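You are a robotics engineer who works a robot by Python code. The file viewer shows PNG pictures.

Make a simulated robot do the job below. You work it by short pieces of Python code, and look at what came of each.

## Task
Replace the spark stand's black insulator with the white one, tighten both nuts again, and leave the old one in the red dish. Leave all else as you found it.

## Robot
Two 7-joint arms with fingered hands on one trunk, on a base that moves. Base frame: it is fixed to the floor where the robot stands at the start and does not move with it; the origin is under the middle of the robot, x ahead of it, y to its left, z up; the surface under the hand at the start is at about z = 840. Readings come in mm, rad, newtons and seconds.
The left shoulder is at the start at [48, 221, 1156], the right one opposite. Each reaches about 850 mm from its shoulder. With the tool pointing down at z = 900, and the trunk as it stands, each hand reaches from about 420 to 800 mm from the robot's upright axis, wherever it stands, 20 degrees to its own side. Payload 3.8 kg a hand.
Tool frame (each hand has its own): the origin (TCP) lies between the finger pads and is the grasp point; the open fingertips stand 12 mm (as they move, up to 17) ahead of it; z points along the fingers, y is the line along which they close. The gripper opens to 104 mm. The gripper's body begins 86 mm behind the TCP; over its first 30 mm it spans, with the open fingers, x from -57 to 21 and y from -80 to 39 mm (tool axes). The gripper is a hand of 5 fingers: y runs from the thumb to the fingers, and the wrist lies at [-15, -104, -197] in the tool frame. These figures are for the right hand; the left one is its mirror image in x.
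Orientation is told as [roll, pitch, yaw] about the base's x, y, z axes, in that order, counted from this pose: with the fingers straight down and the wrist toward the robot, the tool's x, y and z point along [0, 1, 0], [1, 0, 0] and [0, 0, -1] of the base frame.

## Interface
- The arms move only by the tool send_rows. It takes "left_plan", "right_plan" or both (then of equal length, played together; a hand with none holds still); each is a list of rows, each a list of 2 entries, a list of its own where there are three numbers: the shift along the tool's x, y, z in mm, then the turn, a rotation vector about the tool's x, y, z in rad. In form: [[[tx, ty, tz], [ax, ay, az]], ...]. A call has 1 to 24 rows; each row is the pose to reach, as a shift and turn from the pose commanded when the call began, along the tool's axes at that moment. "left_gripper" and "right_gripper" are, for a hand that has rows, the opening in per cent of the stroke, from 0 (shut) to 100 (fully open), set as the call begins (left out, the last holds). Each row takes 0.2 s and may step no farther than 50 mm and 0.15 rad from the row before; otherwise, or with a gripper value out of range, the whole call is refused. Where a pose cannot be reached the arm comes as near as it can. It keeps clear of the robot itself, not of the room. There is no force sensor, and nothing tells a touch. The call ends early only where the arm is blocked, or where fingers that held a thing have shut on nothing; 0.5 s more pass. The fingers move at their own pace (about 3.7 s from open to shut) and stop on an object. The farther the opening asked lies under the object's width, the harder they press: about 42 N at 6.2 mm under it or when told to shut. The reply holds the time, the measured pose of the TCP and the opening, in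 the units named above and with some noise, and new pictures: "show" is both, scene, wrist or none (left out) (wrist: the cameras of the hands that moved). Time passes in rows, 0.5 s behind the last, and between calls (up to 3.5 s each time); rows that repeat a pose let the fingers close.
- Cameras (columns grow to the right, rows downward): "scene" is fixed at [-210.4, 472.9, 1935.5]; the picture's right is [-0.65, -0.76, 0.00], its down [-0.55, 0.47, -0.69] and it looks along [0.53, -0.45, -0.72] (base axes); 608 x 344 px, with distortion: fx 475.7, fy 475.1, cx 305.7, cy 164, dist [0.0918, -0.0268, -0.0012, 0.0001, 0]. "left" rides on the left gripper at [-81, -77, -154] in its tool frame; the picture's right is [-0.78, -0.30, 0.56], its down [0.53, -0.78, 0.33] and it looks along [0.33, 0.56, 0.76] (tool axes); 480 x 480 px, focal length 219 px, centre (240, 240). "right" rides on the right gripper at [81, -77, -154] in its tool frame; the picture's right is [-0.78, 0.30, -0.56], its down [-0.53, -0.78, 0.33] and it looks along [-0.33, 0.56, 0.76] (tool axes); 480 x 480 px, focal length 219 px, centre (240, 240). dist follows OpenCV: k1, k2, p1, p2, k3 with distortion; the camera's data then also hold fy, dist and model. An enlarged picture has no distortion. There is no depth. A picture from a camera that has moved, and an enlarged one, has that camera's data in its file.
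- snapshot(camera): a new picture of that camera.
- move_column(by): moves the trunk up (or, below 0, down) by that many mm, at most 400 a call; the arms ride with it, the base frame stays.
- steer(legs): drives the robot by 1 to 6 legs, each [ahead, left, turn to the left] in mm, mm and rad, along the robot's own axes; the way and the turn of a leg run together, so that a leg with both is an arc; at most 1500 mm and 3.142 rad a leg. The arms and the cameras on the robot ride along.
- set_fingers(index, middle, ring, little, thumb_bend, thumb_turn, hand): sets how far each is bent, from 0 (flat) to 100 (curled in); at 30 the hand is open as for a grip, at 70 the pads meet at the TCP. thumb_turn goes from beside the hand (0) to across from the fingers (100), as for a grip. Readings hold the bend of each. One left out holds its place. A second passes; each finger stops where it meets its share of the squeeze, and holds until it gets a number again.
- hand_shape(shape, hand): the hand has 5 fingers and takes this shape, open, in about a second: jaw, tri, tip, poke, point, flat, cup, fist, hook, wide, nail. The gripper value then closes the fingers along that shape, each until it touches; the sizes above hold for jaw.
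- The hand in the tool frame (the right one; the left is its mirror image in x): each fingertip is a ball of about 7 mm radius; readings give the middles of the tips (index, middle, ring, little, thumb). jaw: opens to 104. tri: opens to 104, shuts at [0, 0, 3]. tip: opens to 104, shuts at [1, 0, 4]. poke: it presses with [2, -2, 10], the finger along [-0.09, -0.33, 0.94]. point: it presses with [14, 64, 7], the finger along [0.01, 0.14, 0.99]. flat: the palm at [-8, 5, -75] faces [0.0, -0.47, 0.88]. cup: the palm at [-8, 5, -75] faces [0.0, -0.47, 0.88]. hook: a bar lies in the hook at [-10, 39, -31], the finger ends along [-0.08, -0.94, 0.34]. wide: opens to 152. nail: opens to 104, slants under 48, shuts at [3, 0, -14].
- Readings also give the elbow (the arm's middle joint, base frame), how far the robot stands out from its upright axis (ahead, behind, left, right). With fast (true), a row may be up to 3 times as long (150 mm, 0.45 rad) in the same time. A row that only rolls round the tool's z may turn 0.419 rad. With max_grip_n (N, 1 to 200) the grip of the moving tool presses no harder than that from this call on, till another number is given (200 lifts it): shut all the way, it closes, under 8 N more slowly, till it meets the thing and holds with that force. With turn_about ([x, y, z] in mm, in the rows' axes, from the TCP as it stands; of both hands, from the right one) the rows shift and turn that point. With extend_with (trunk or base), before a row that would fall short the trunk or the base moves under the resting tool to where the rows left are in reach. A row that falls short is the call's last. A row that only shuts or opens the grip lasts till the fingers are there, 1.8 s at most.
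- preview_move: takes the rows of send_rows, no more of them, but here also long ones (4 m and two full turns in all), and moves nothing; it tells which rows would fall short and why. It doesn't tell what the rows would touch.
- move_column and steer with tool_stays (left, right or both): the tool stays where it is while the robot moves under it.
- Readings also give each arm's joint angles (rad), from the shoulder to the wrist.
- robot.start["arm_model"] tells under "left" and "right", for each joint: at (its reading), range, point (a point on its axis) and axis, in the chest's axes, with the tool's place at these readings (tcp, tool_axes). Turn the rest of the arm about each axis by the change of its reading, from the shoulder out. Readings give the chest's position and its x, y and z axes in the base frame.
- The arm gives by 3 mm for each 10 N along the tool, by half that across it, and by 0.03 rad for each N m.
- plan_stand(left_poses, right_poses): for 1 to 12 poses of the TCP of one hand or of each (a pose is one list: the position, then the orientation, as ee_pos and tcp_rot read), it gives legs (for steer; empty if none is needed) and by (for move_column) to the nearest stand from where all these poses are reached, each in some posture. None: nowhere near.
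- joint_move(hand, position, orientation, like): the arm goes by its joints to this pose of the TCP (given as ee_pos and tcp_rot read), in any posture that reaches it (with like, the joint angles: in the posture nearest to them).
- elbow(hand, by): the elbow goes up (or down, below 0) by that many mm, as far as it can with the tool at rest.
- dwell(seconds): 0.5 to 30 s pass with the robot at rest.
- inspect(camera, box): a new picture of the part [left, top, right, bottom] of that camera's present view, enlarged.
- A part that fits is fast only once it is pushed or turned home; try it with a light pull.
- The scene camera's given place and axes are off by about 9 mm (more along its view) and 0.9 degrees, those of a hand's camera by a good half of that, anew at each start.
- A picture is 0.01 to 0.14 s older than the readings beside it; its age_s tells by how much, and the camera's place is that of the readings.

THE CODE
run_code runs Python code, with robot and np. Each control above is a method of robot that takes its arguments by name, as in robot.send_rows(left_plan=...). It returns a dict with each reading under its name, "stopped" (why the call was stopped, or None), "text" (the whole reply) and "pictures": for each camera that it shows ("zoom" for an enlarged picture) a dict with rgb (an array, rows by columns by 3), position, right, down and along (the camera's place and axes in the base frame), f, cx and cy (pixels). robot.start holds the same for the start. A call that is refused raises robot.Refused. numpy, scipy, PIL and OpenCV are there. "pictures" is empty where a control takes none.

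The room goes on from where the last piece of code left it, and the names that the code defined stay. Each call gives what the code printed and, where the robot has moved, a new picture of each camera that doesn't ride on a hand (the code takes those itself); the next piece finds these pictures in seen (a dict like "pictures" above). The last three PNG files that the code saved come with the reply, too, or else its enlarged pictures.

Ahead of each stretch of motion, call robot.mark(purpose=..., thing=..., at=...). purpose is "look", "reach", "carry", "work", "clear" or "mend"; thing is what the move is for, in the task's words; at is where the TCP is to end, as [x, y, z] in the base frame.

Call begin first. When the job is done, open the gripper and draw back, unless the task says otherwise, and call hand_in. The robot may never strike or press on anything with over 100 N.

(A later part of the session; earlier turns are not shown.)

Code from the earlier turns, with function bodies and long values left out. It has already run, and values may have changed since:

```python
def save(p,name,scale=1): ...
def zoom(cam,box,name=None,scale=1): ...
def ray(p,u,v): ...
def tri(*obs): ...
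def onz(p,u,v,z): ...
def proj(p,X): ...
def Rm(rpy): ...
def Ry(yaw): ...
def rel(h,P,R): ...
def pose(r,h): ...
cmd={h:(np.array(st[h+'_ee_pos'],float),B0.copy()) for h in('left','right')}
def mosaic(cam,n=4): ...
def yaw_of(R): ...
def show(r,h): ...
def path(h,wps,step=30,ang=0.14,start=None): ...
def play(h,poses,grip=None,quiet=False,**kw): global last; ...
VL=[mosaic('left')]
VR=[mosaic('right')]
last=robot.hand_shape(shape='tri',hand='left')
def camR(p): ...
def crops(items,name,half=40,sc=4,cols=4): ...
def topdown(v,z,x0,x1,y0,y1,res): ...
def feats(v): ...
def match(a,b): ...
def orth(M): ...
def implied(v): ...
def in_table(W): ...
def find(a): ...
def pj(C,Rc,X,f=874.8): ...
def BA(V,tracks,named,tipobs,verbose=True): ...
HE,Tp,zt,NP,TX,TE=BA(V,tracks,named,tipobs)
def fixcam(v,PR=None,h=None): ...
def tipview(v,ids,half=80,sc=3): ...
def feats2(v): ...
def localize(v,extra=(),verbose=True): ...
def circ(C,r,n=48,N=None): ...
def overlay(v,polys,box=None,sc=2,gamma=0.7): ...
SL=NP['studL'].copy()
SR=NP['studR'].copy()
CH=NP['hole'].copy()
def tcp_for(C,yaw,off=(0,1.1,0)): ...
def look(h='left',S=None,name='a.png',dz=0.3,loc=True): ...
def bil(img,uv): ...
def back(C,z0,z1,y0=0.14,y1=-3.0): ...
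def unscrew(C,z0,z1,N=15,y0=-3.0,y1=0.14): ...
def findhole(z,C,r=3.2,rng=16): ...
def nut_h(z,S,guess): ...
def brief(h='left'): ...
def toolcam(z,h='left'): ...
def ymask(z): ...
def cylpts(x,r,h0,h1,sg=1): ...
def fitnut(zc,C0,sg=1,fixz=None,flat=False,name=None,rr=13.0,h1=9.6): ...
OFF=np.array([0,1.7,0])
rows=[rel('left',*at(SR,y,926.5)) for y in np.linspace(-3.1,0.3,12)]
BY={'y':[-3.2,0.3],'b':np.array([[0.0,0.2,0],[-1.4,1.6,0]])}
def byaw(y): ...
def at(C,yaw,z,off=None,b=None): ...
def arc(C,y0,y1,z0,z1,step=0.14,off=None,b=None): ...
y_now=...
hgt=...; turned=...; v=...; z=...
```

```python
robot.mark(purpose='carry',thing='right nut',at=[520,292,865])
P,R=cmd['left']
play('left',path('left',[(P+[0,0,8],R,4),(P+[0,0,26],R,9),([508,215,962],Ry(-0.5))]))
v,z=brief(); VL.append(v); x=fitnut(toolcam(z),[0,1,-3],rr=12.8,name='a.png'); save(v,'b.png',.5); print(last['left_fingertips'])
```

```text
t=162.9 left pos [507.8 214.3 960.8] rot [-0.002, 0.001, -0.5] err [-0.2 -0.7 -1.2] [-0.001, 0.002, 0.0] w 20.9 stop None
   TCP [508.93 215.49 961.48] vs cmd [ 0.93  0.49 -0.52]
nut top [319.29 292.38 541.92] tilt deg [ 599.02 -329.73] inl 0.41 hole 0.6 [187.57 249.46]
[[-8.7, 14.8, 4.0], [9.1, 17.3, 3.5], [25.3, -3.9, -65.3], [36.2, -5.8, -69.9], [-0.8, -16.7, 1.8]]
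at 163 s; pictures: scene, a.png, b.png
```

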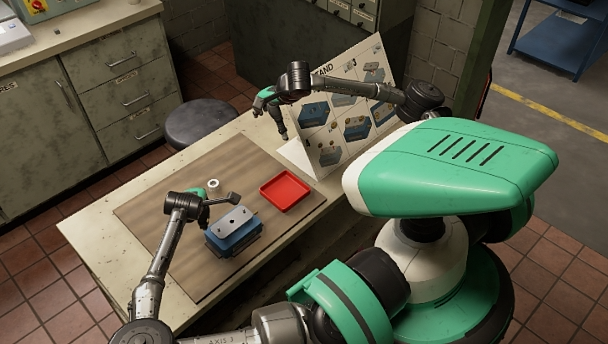

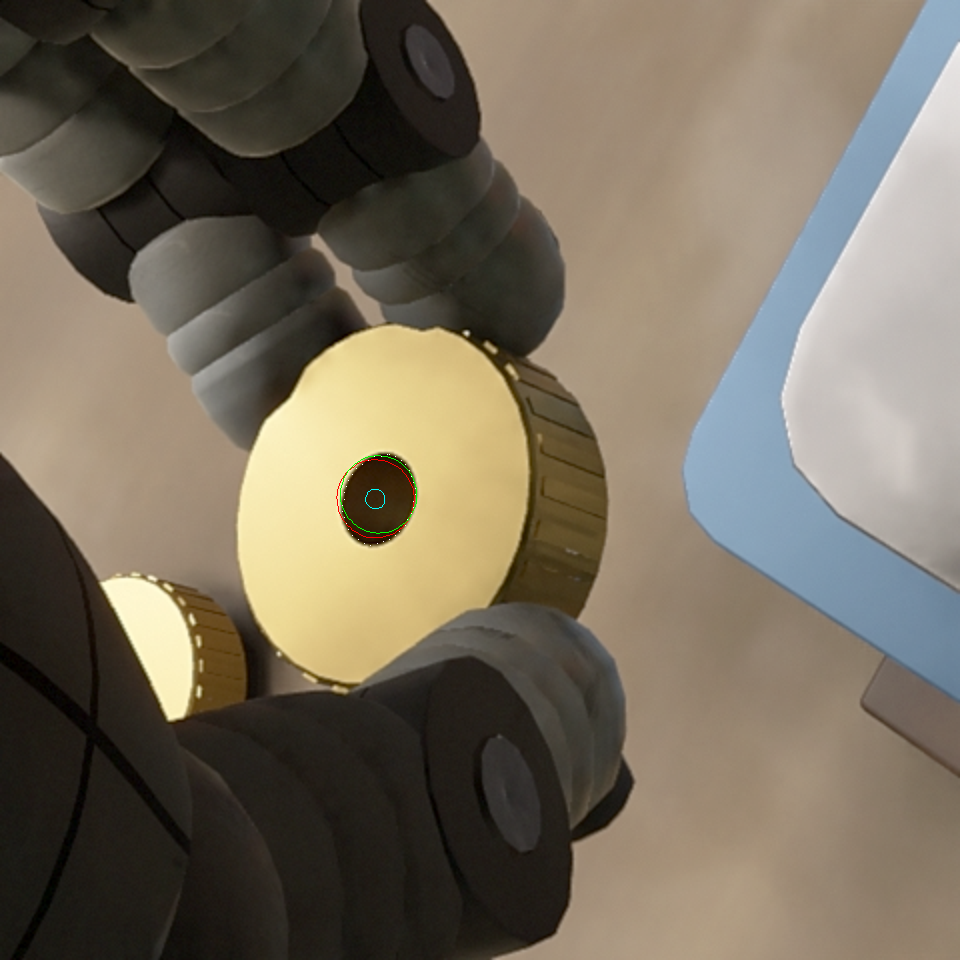

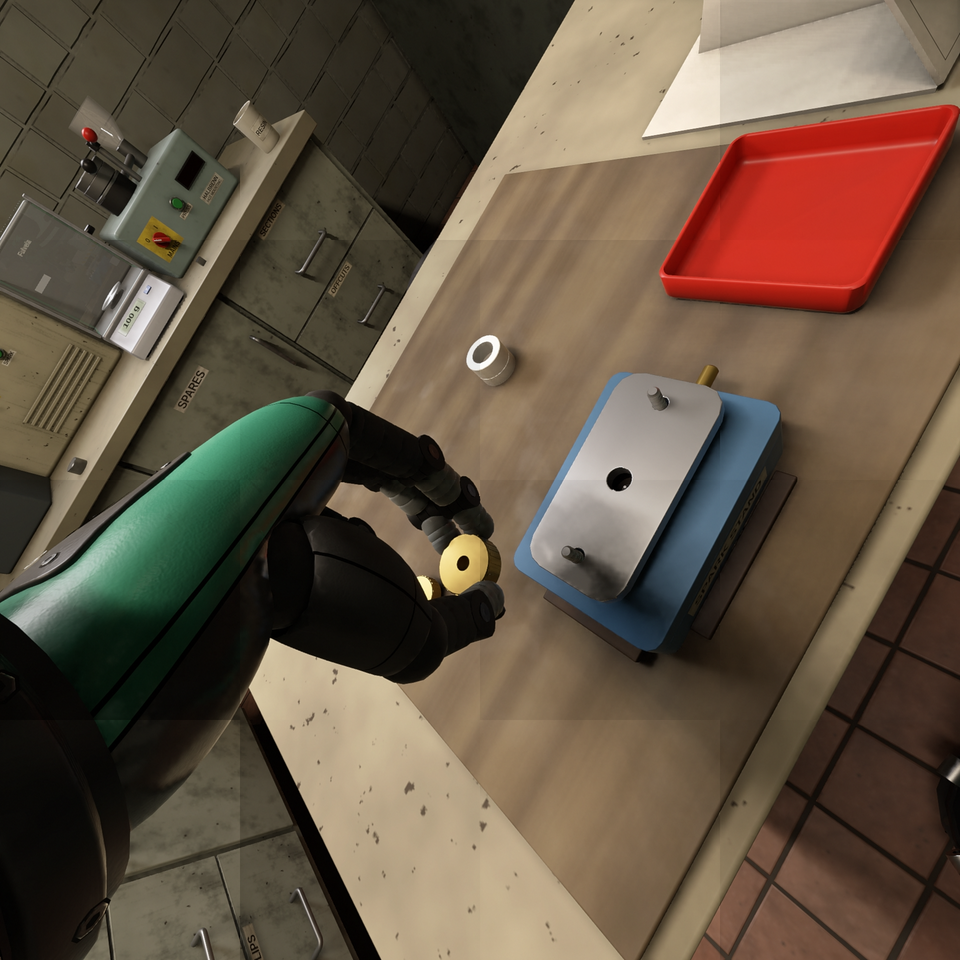

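```python
vPlate=v
play('left',path('left',[([517,280,935],Ry(-0.6)),([520,292,895],Ry(-0.6)),([520,292,875],Ry(-0.6),10),([520,292,865.0],Ry(-0.6),3.5)]))
v,z=brief(); VL.append(v); save(z,'a.png',2); print(findhole(toolcam(z),np.array([0,0,-4.]),rng=25))
robot.mark(purpose='clear',thing='right nut',at=[520,292,895])
P,R=cmd['left']
play('left',[(P,R)]*3+path('left',[(P+[0,0,30],R,10)]),grip=37)
v2,z2=brief(); VL.append(v2); save(z2,'b.png',2)
```

```text
t=165.3 left pos [520.9 294.2 865. ] rot [-0.004, -0.001, -0.598] err [0.9 2.2 0. ] [-0.004, 0.001, 0.002] w 21.2 stop None
   TCP [519.98 293.18 865.47] vs cmd [-0.02  1.18  0.47]
(array([189.  , 250.76]), np.float64(0.6000000000000001))
t=167.8 left pos [520.  293.7 895.9] rot [-0.005, -0.001, -0.599] err [0.  1.7 0.9] [-0.005, 0.002, 0.001] w 39.5 stop None
   TCP [519.82 293.05 895.99] vs cmd [-0.18  1.05  0.99]
at 168 s; pictures: scene, a.png, b.png
```

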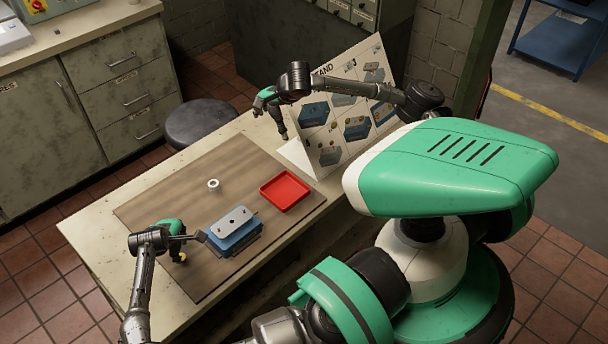

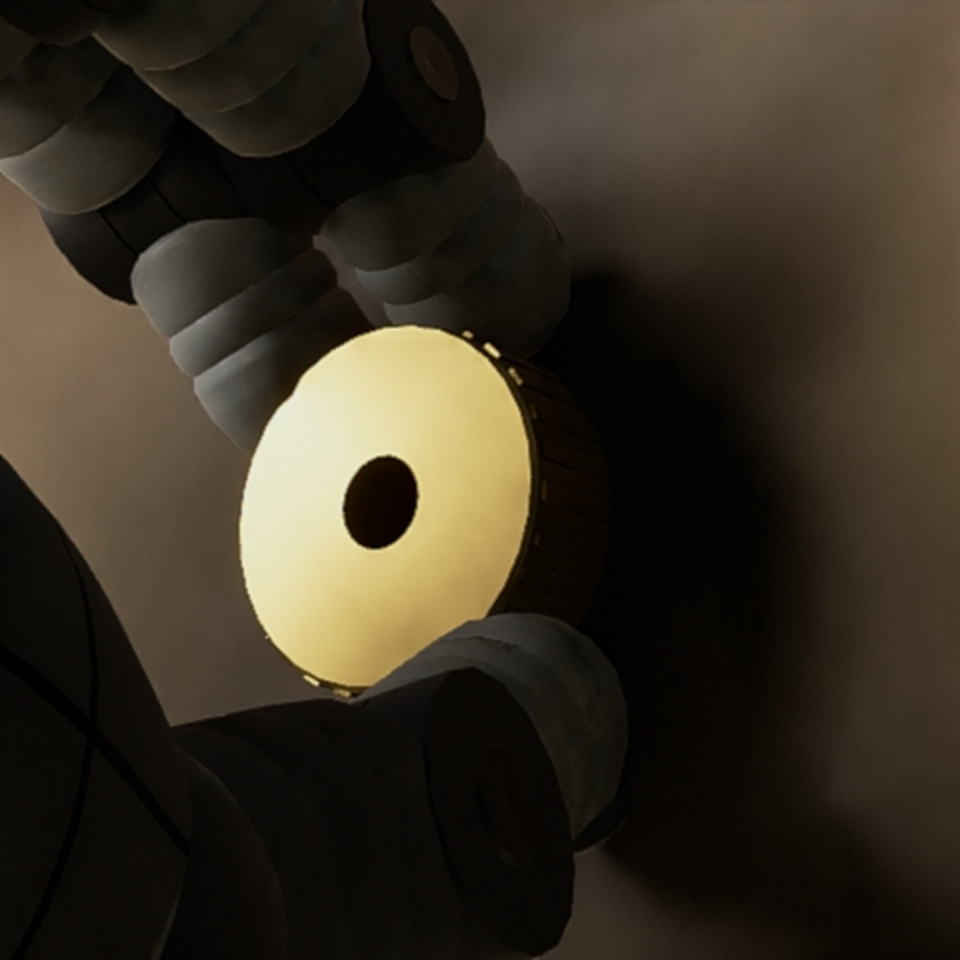

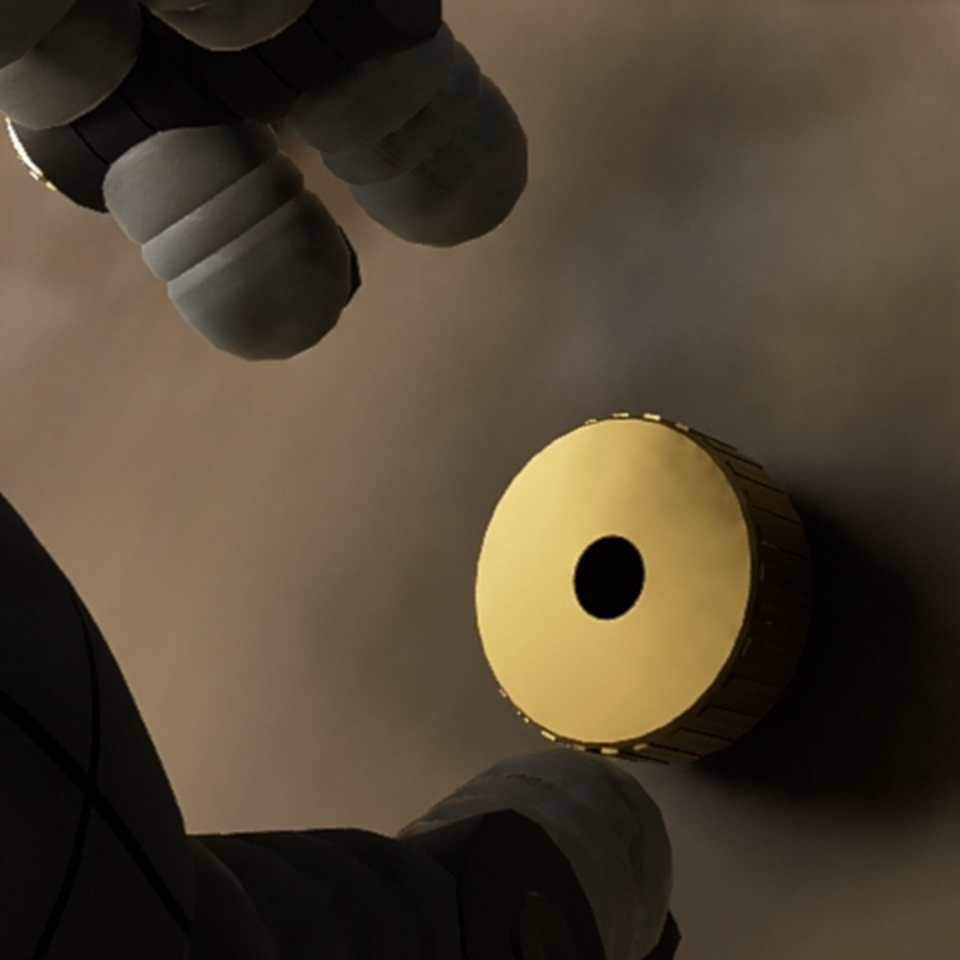

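```python
AX=np.arctan2(*(SL-SR)[[1,0]])-np.pi/2; print('stand yaw',AX)
def SF(p,C=None,a=None):
    C=CH if C is None else C; a=AX if a is None else a; p=np.atleast_2d(np.array(p,float)); q=p.copy()
    q[:,0]=C[0]+p[:,0]*np.cos(a)-p[:,1]*np.sin(a); q[:,1]=C[1]+p[:,0]*np.sin(a)+p[:,1]*np.cos(a); return q
def toSF(p): d=np.array(p)-CH; return np.array([d[0]*np.cos(AX)+d[1]*np.sin(AX),-d[0]*np.sin(AX)+d[1]*np.cos(AX),p[2]])
def rect(a,b,z): return SF([[a,b,z],[a,-b,z],[-a,-b,z],[-a,b,z],[a,b,z]])
polys=[rect(27,57,914.2),rect(27,57,906.2),rect(42,66,894),circ(SL,2),circ(SR,2)]
def auto_box(v,C,half): u,w=proj(v,C); return (u-half,w-half,u+half,w+half)
overlay(vPlate,polys,auto_box(vPlate,CH,350),1.5).save('a.png')
overlay(v2,polys,auto_box(v2,CH,350),1.5).save('b.png')
vr=localize(mosaic('right')); VR.append(vr)
overlay(vr,polys,(0,950,400,1450),2).save('c.png')
```

```text
stand yaw 0.07090356169969869
loc n 168 med 0.07 TCP [ 563.17  -45.23 1091.53] sd [0.15 0.1  0.07] vs cmd [ 0.07 -0.13  0.63] vs read [-0.45  0.3  -0.17] rot vs cmd mrad [-1.18  0.52 -0.17]
at 168 s; pictures: a.png, b.png, c.png
```

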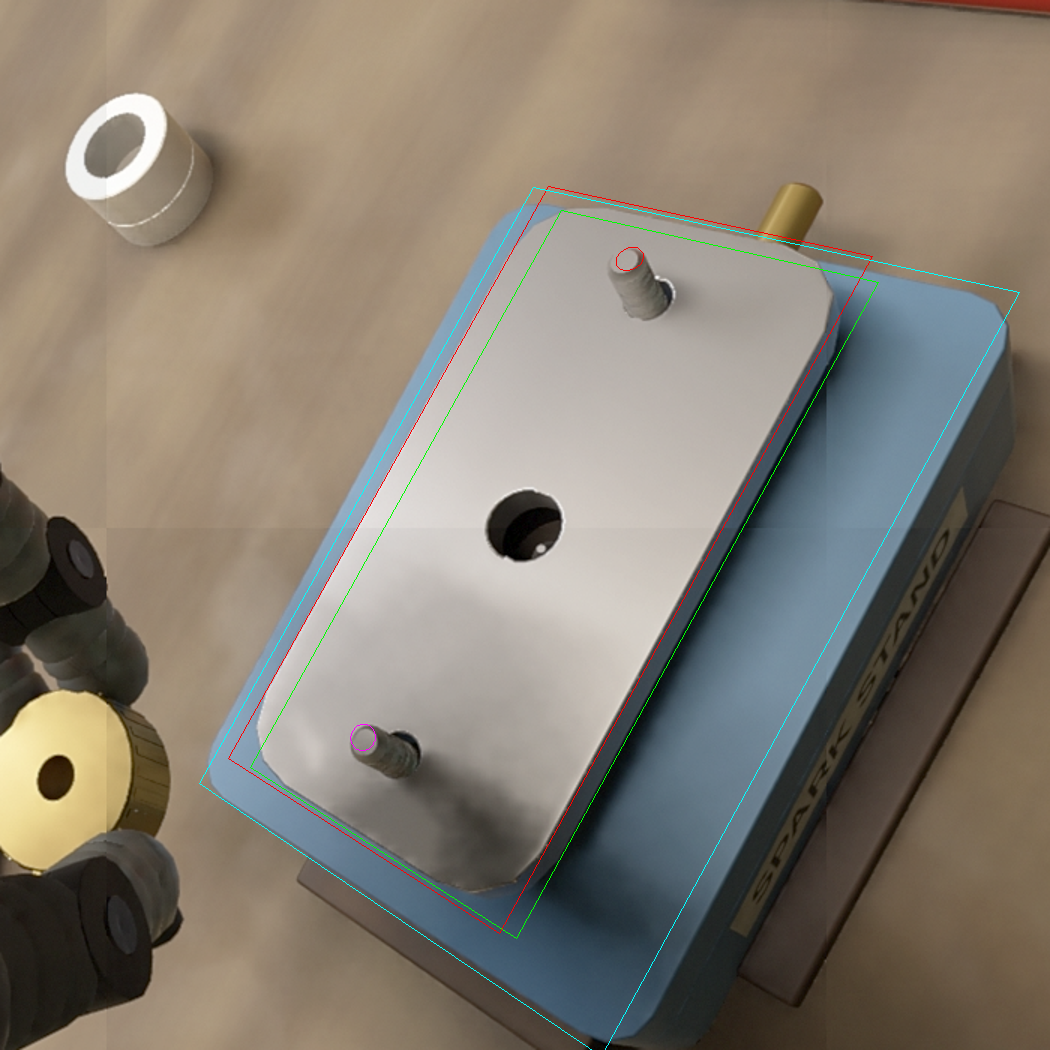

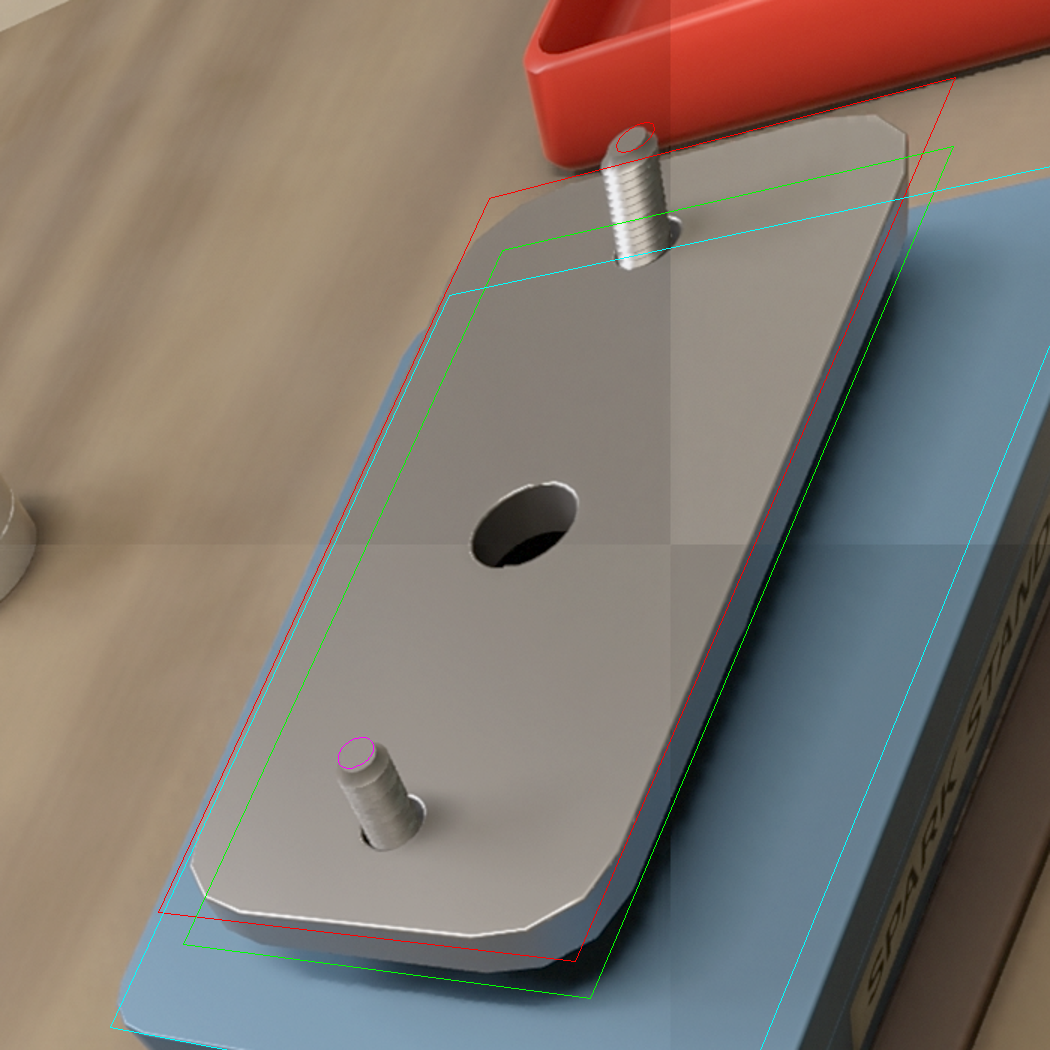

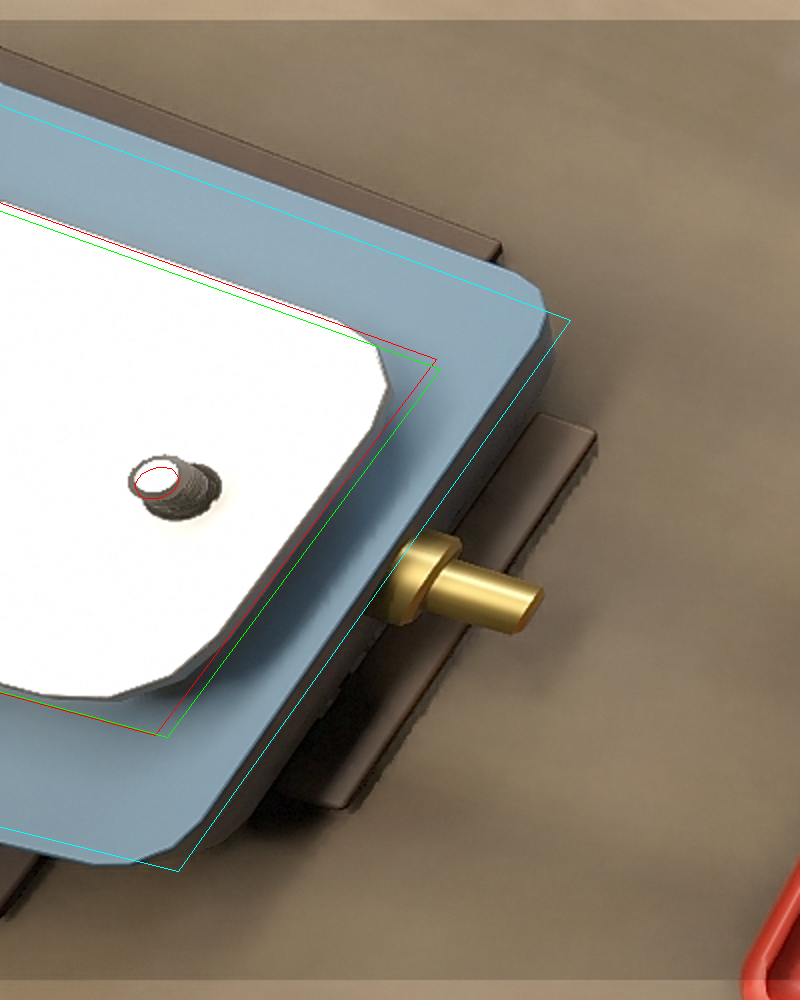

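```python
AX=0.078; CH=np.array([496.6,148.5,914.2])
polys=[rect(26,56,914.2),rect(26,56,906.2),rect(42,65,899.5),circ(CH,6)]
overlay(vPlate,polys,auto_box(vPlate,CH,400),1.2).save('c.png')
robot.mark(purpose='reach',thing='top plate of the spark stand',at=[497,148,914])
b=np.array([0.3,0.6,0.0]); G=np.array([CH[0],CH[1],913.3])-b
play('left',path('left',[([515,262,945],Ry(-0.45)),([503,185,962],Ry(-0.1)),(G+[0,0,38],Ry(AX),20),(G+[0,0,18],Ry(AX),10)]),grip=66)
v,z=brief(); VL.append(v); overlay(v,polys,auto_box(v,CH,350),1.5).save('a.png'); print(last['left_fingertips'])
```

```text
t=170.1 left pos [494.1 150.2 932.6] rot [0.0, 0.0, 0.082] err [-2.2  2.3  1.3] [0.0, 0.0, 0.004] w 66.0 stop None
   TCP [495.43 149.94 933.03] vs cmd [-0.87  2.04  1.73]
[[-9.7, 41.4, 4.1], [9.2, 40.8, 3.8], [25.6, -6.9, -56.0], [37.1, -8.9, -61.7], [0.2, -42.5, 2.0]]
at 170 s; pictures: scene, c.png, a.png
```

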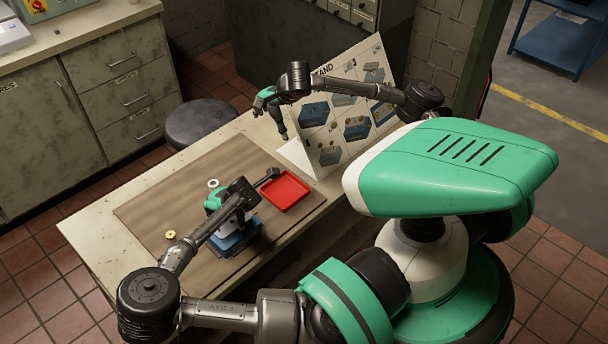

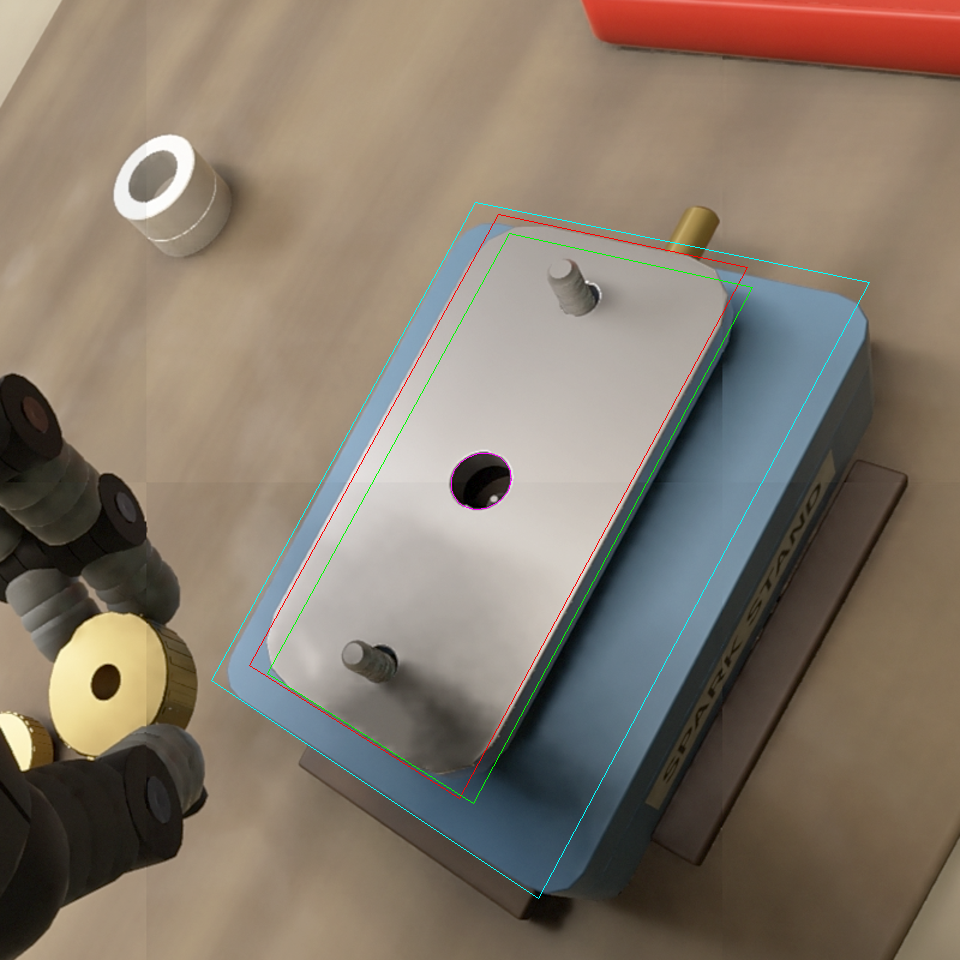

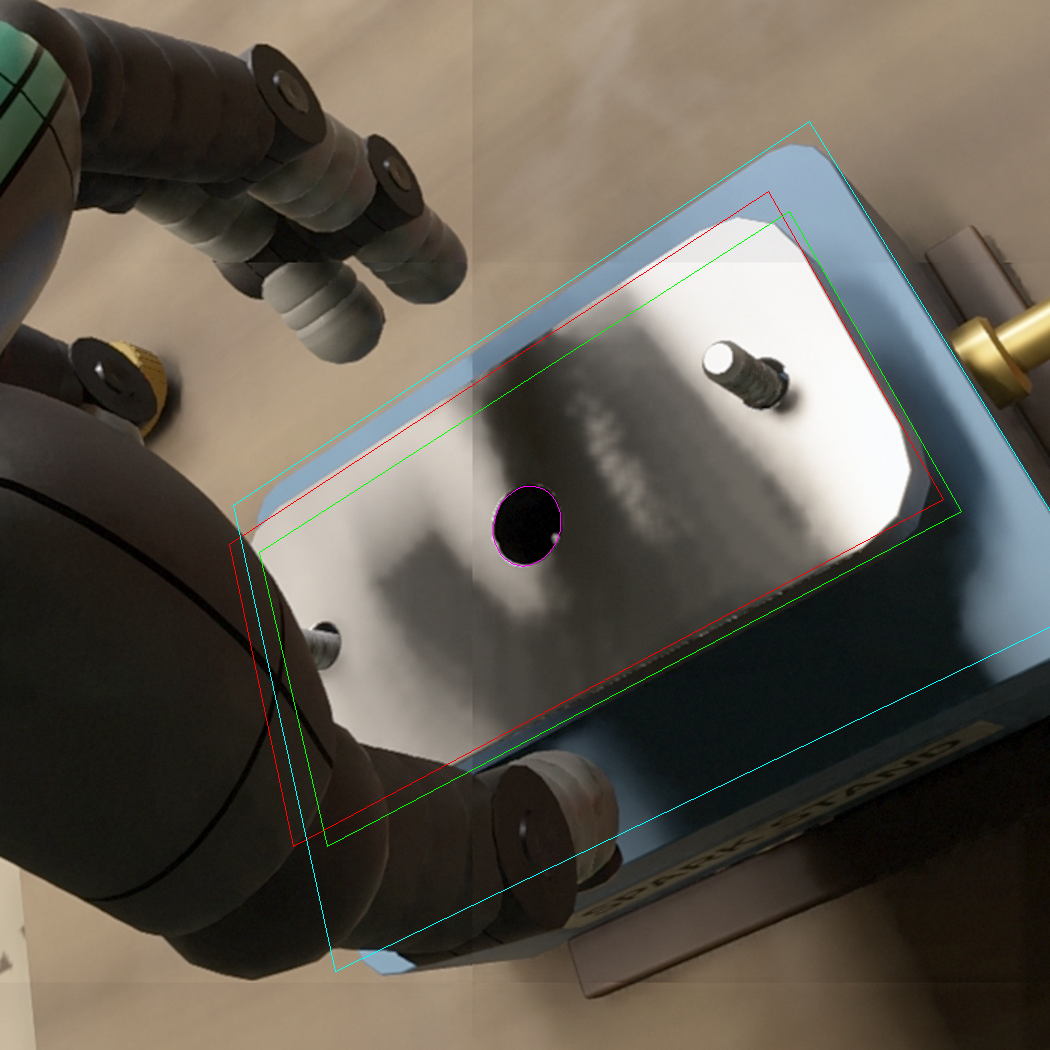

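```python
b=np.array([-0.7,1.6,1.3]); G=np.array([CH[0]+0.1,CH[1],913.0])-b
play('left',path('left',[(G,Ry(AX-0.002),6)]))
v,z=brief()
e=np.array([CH[0]+.1,CH[1],913.0])-v['T'][0]; print(e)
G=G+np.clip(e,-1.5,1.5)*0.7
play('left',[(G,Ry(AX-0.002))]*5,grip=40,max_grip_n=22)
v,z=brief(); VL.append(v); vG=v; print(last['left_fingertips'])
polys=[rect(26.5,56,914.2),rect(26.5,56,906.2),rect(46,64,895),circ(CH,6)]
overlay(v,polys,auto_box(v,CH,350),1.5).save('a.png'); zoom('scene',[190,200,280,260],'c.png',2);
```

```text
t=171.4 left pos [496.9 148.6 912.1] rot [-0.002, 0.0, 0.078] err [-0.5  1.7  0.4] [-0.002, -0.0, 0.002] w 66.0 stop None
   TCP [496.81 148.41 913.25] vs cmd [-0.59  1.51  1.55]
[-0.11  0.09 -0.25]
t=173.2 left pos [496.9 148.6 911.8] rot [-0.002, 0.0, 0.082] err [-0.42  1.64  0.27] [-0.002, -0.0, 0.006] w 45.9 stop None
   TCP [496.79 148.55 913.06] vs cmd [-0.53  1.59  1.53]
[[-9.6, 32.6, 4.5], [8.9, 32.5, 3.2], [25.2, -5.9, -63.9], [37.1, -5.9, -68.4], [0.1, -31.6, 2.9]]
at 173 s; pictures: scene, a.png, c.png
```

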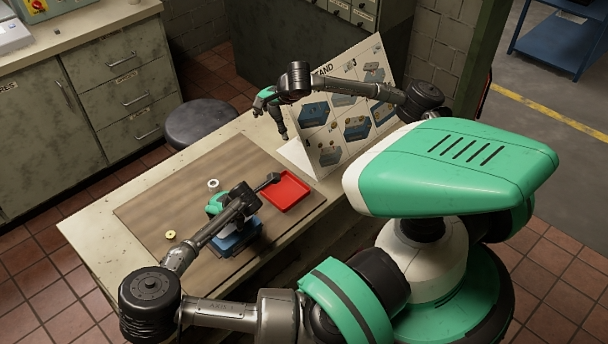

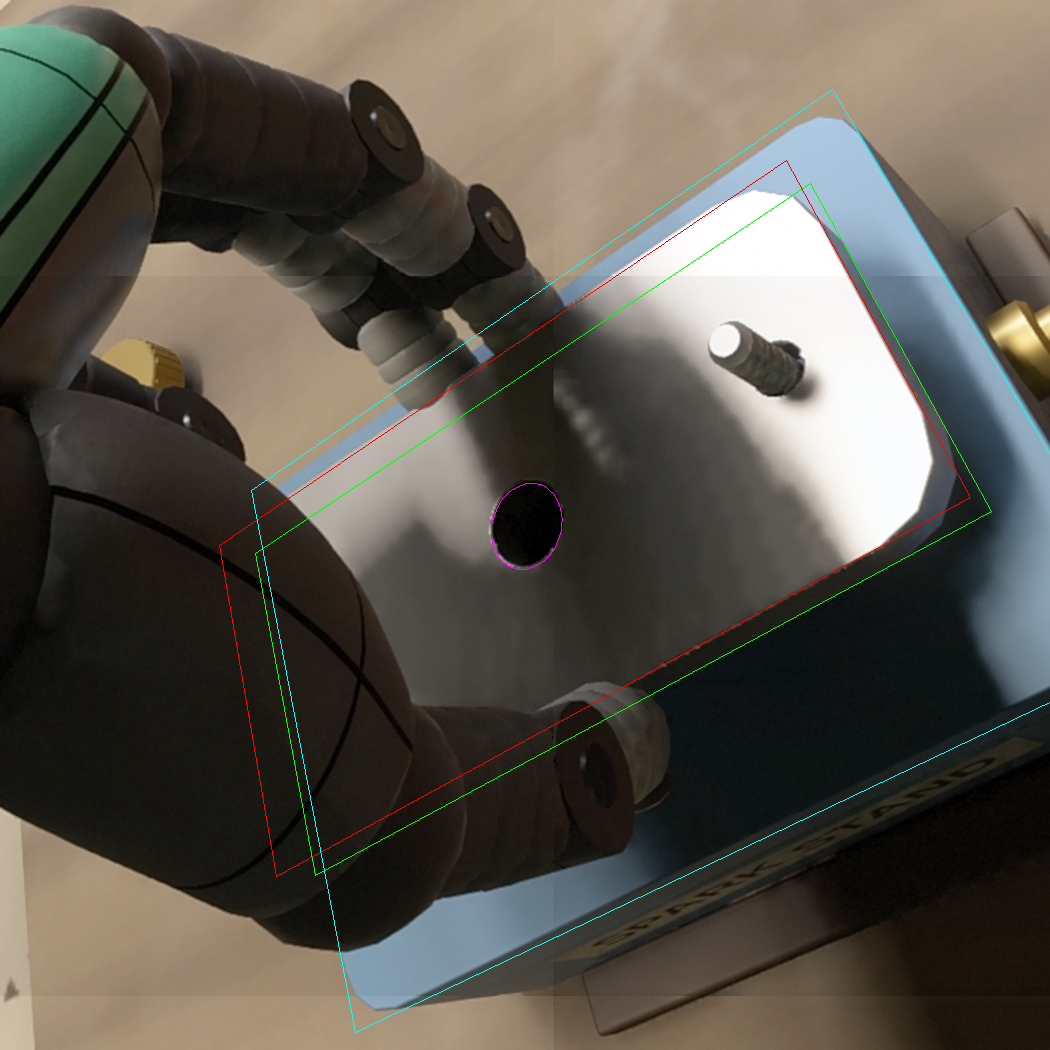

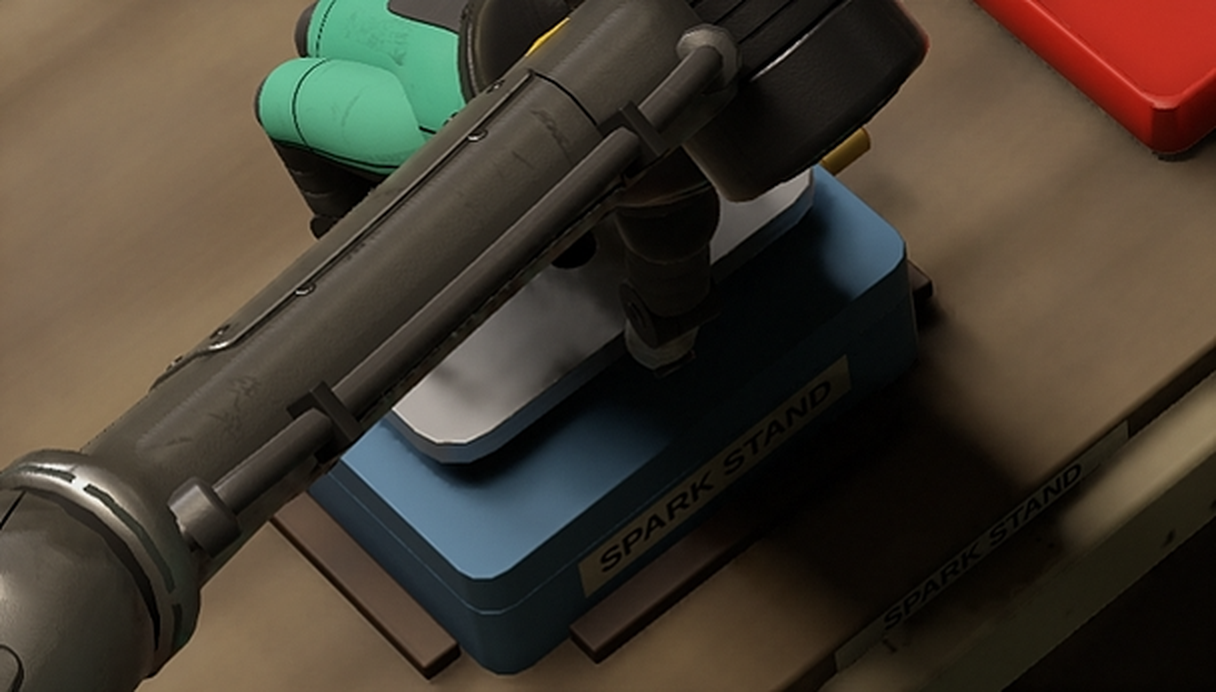

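```python
robot.mark(purpose='carry',thing='top plate of the spark stand',at=[520,345,965])
Gp=cmd['left']; P,R=Gp
play('left',path('left',[(P+[0,0.3,10],R,3.4)]))
v,z=brief(); dz=v['T'][0]-vG['T'][0]; print(last['left_fingertips'])
overlay(v,[rect(26.5,56,914.2)+dz,rect(26.5,56,906.2)+dz,rect(46,64,895),circ(CH+dz,6)],auto_box(v,CH+dz,350),1.5).save('a.png'); zoom('scene',[190,200,280,260],'c.png',2);
```

```text
t=174.8 left pos [496.7 149.1 920.1] rot [-0.002, 0.0, 0.082] err [-0.62  1.84 -1.43] [-0.002, -0.0, 0.006] w 44.9 stop None
   TCP [496.52 148.28 921.62] vs cmd [-0.8   1.02  0.09]
[[-9.6, 32.6, 4.5], [8.5, 31.9, 3.9], [25.2, -3.9, -66.3], [37.1, -6.2, -70.9], [-1.5, -31.3, 3.0]]
at 175 s; pictures: scene, a.png, c.png
```

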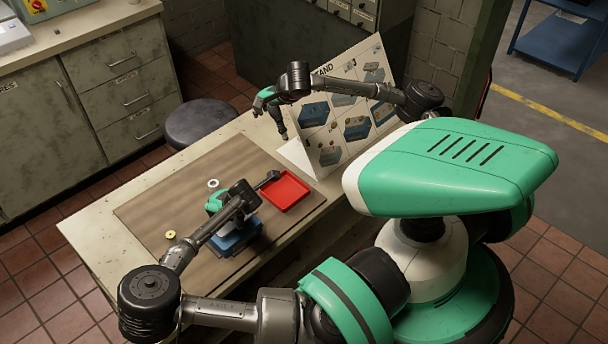

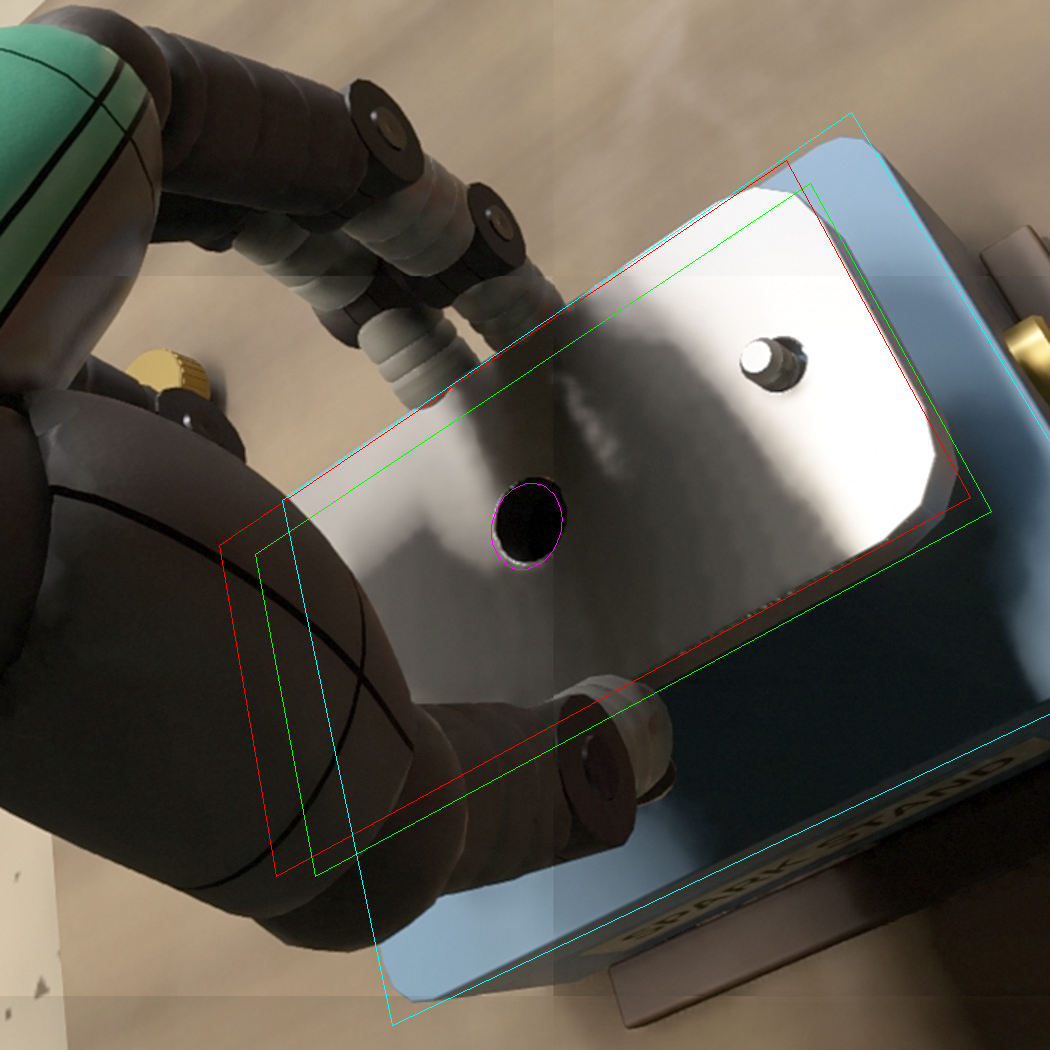

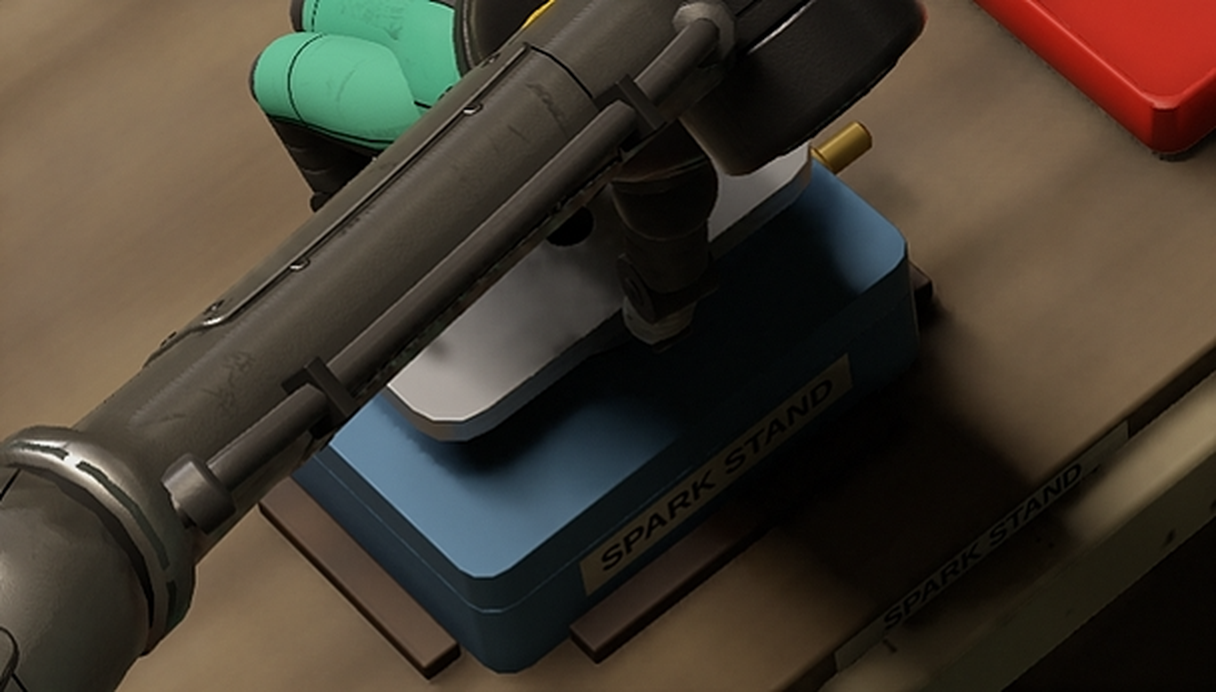

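```python
Pg,Rg=vG['T']
plate_t=(rect(26.5,56,914.2)-Pg)@Rg
print(pj(*HE['left'],plate_t)/2)
def vcam(h,P,R): return fixcam({'f':437.4,'cx':480,'cy':480},(np.array(P,float),R),h)
for P_,y in (([520,345,975],-0.8),([520,330,965],-0.5),([500,330,965],-1.0),([500,320,965],-0.3),([500,320,965],0.078)):
    print(P_,y,proj(vcam('left',P_,Ry(y)),np.array([[496,148,900],SL,SR,NP['white']])).round().tolist())
```

```text
[[368.68 569.73]
 [557.66 441.5 ]
 [618.97 553.98]
 [387.69 680.15]
 [368.68 569.73]]
[520, 345, 975] -0.8 [[684.0, 279.0], [659.0, 311.0], [686.0, 185.0], [497.0, 277.0]]
[520, 330, 965] -0.5 [[779.0, 303.0], [729.0, 345.0], [819.0, 182.0], [573.0, 233.0]]
[500, 330, 965] -1.0 [[583.0, 304.0], [561.0, 332.0], [568.0, 224.0], [422.0, 326.0]]
[500, 320, 965] -0.3 [[794.0, 333.0], [725.0, 375.0], [862.0, 211.0], [615.0, 213.0]]
[500, 320, 965] 0.078 [[928.0, 422.0], [814.0, 455.0], [1100.0, 301.0], [783.0, 176.0]]
at 175 s; pictures: none, as the robot has not moved
```

```python
P,R=cmd['left']
play('left',path('left',[(P+[0.3,0,18],R,4.5),(P+[0.3,0,44],R,9),([500,175,974],Ry(0.0),16),([513,320,972],Ry(-0.55),30),([515,335,970],Ry(-0.6),10)]))
v,z=brief(); VL.append(v); vH=v; print(last['left_fingertips'])
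overlay(v,[plate_t@v['T'][1].T+v['T'][0],rect(46,64,895)],None,.5).save('a.png')
overlay(v,[circ([CH[0],CH[1],906.2],15),rect(46,64,895),circ([CH[0],CH[1],895],15),circ(SL,2),circ(SR,2)],auto_box(v,CH,260),2).save('b.png'); zoom('scene',[190,200,280,260],'c.png',2);
```

```text
t=178.7 left pos [513.4 339.4 971.2] rot [0.0, -0.001, -0.594] err [-1.6  4.4  1.2] [-0.001, -0.001, 0.006] w 45.0 stop None
   TCP [513.18 337.82 971.44] vs cmd [-1.82  2.82  1.44]
[[-9.6, 32.6, 4.5], [8.5, 31.9, 3.9], [25.2, -3.9, -66.3], [37.1, -6.2, -70.9], [-1.5, -31.3, 3.0]]
at 179 s; pictures: scene, a.png, b.png, c.png
```

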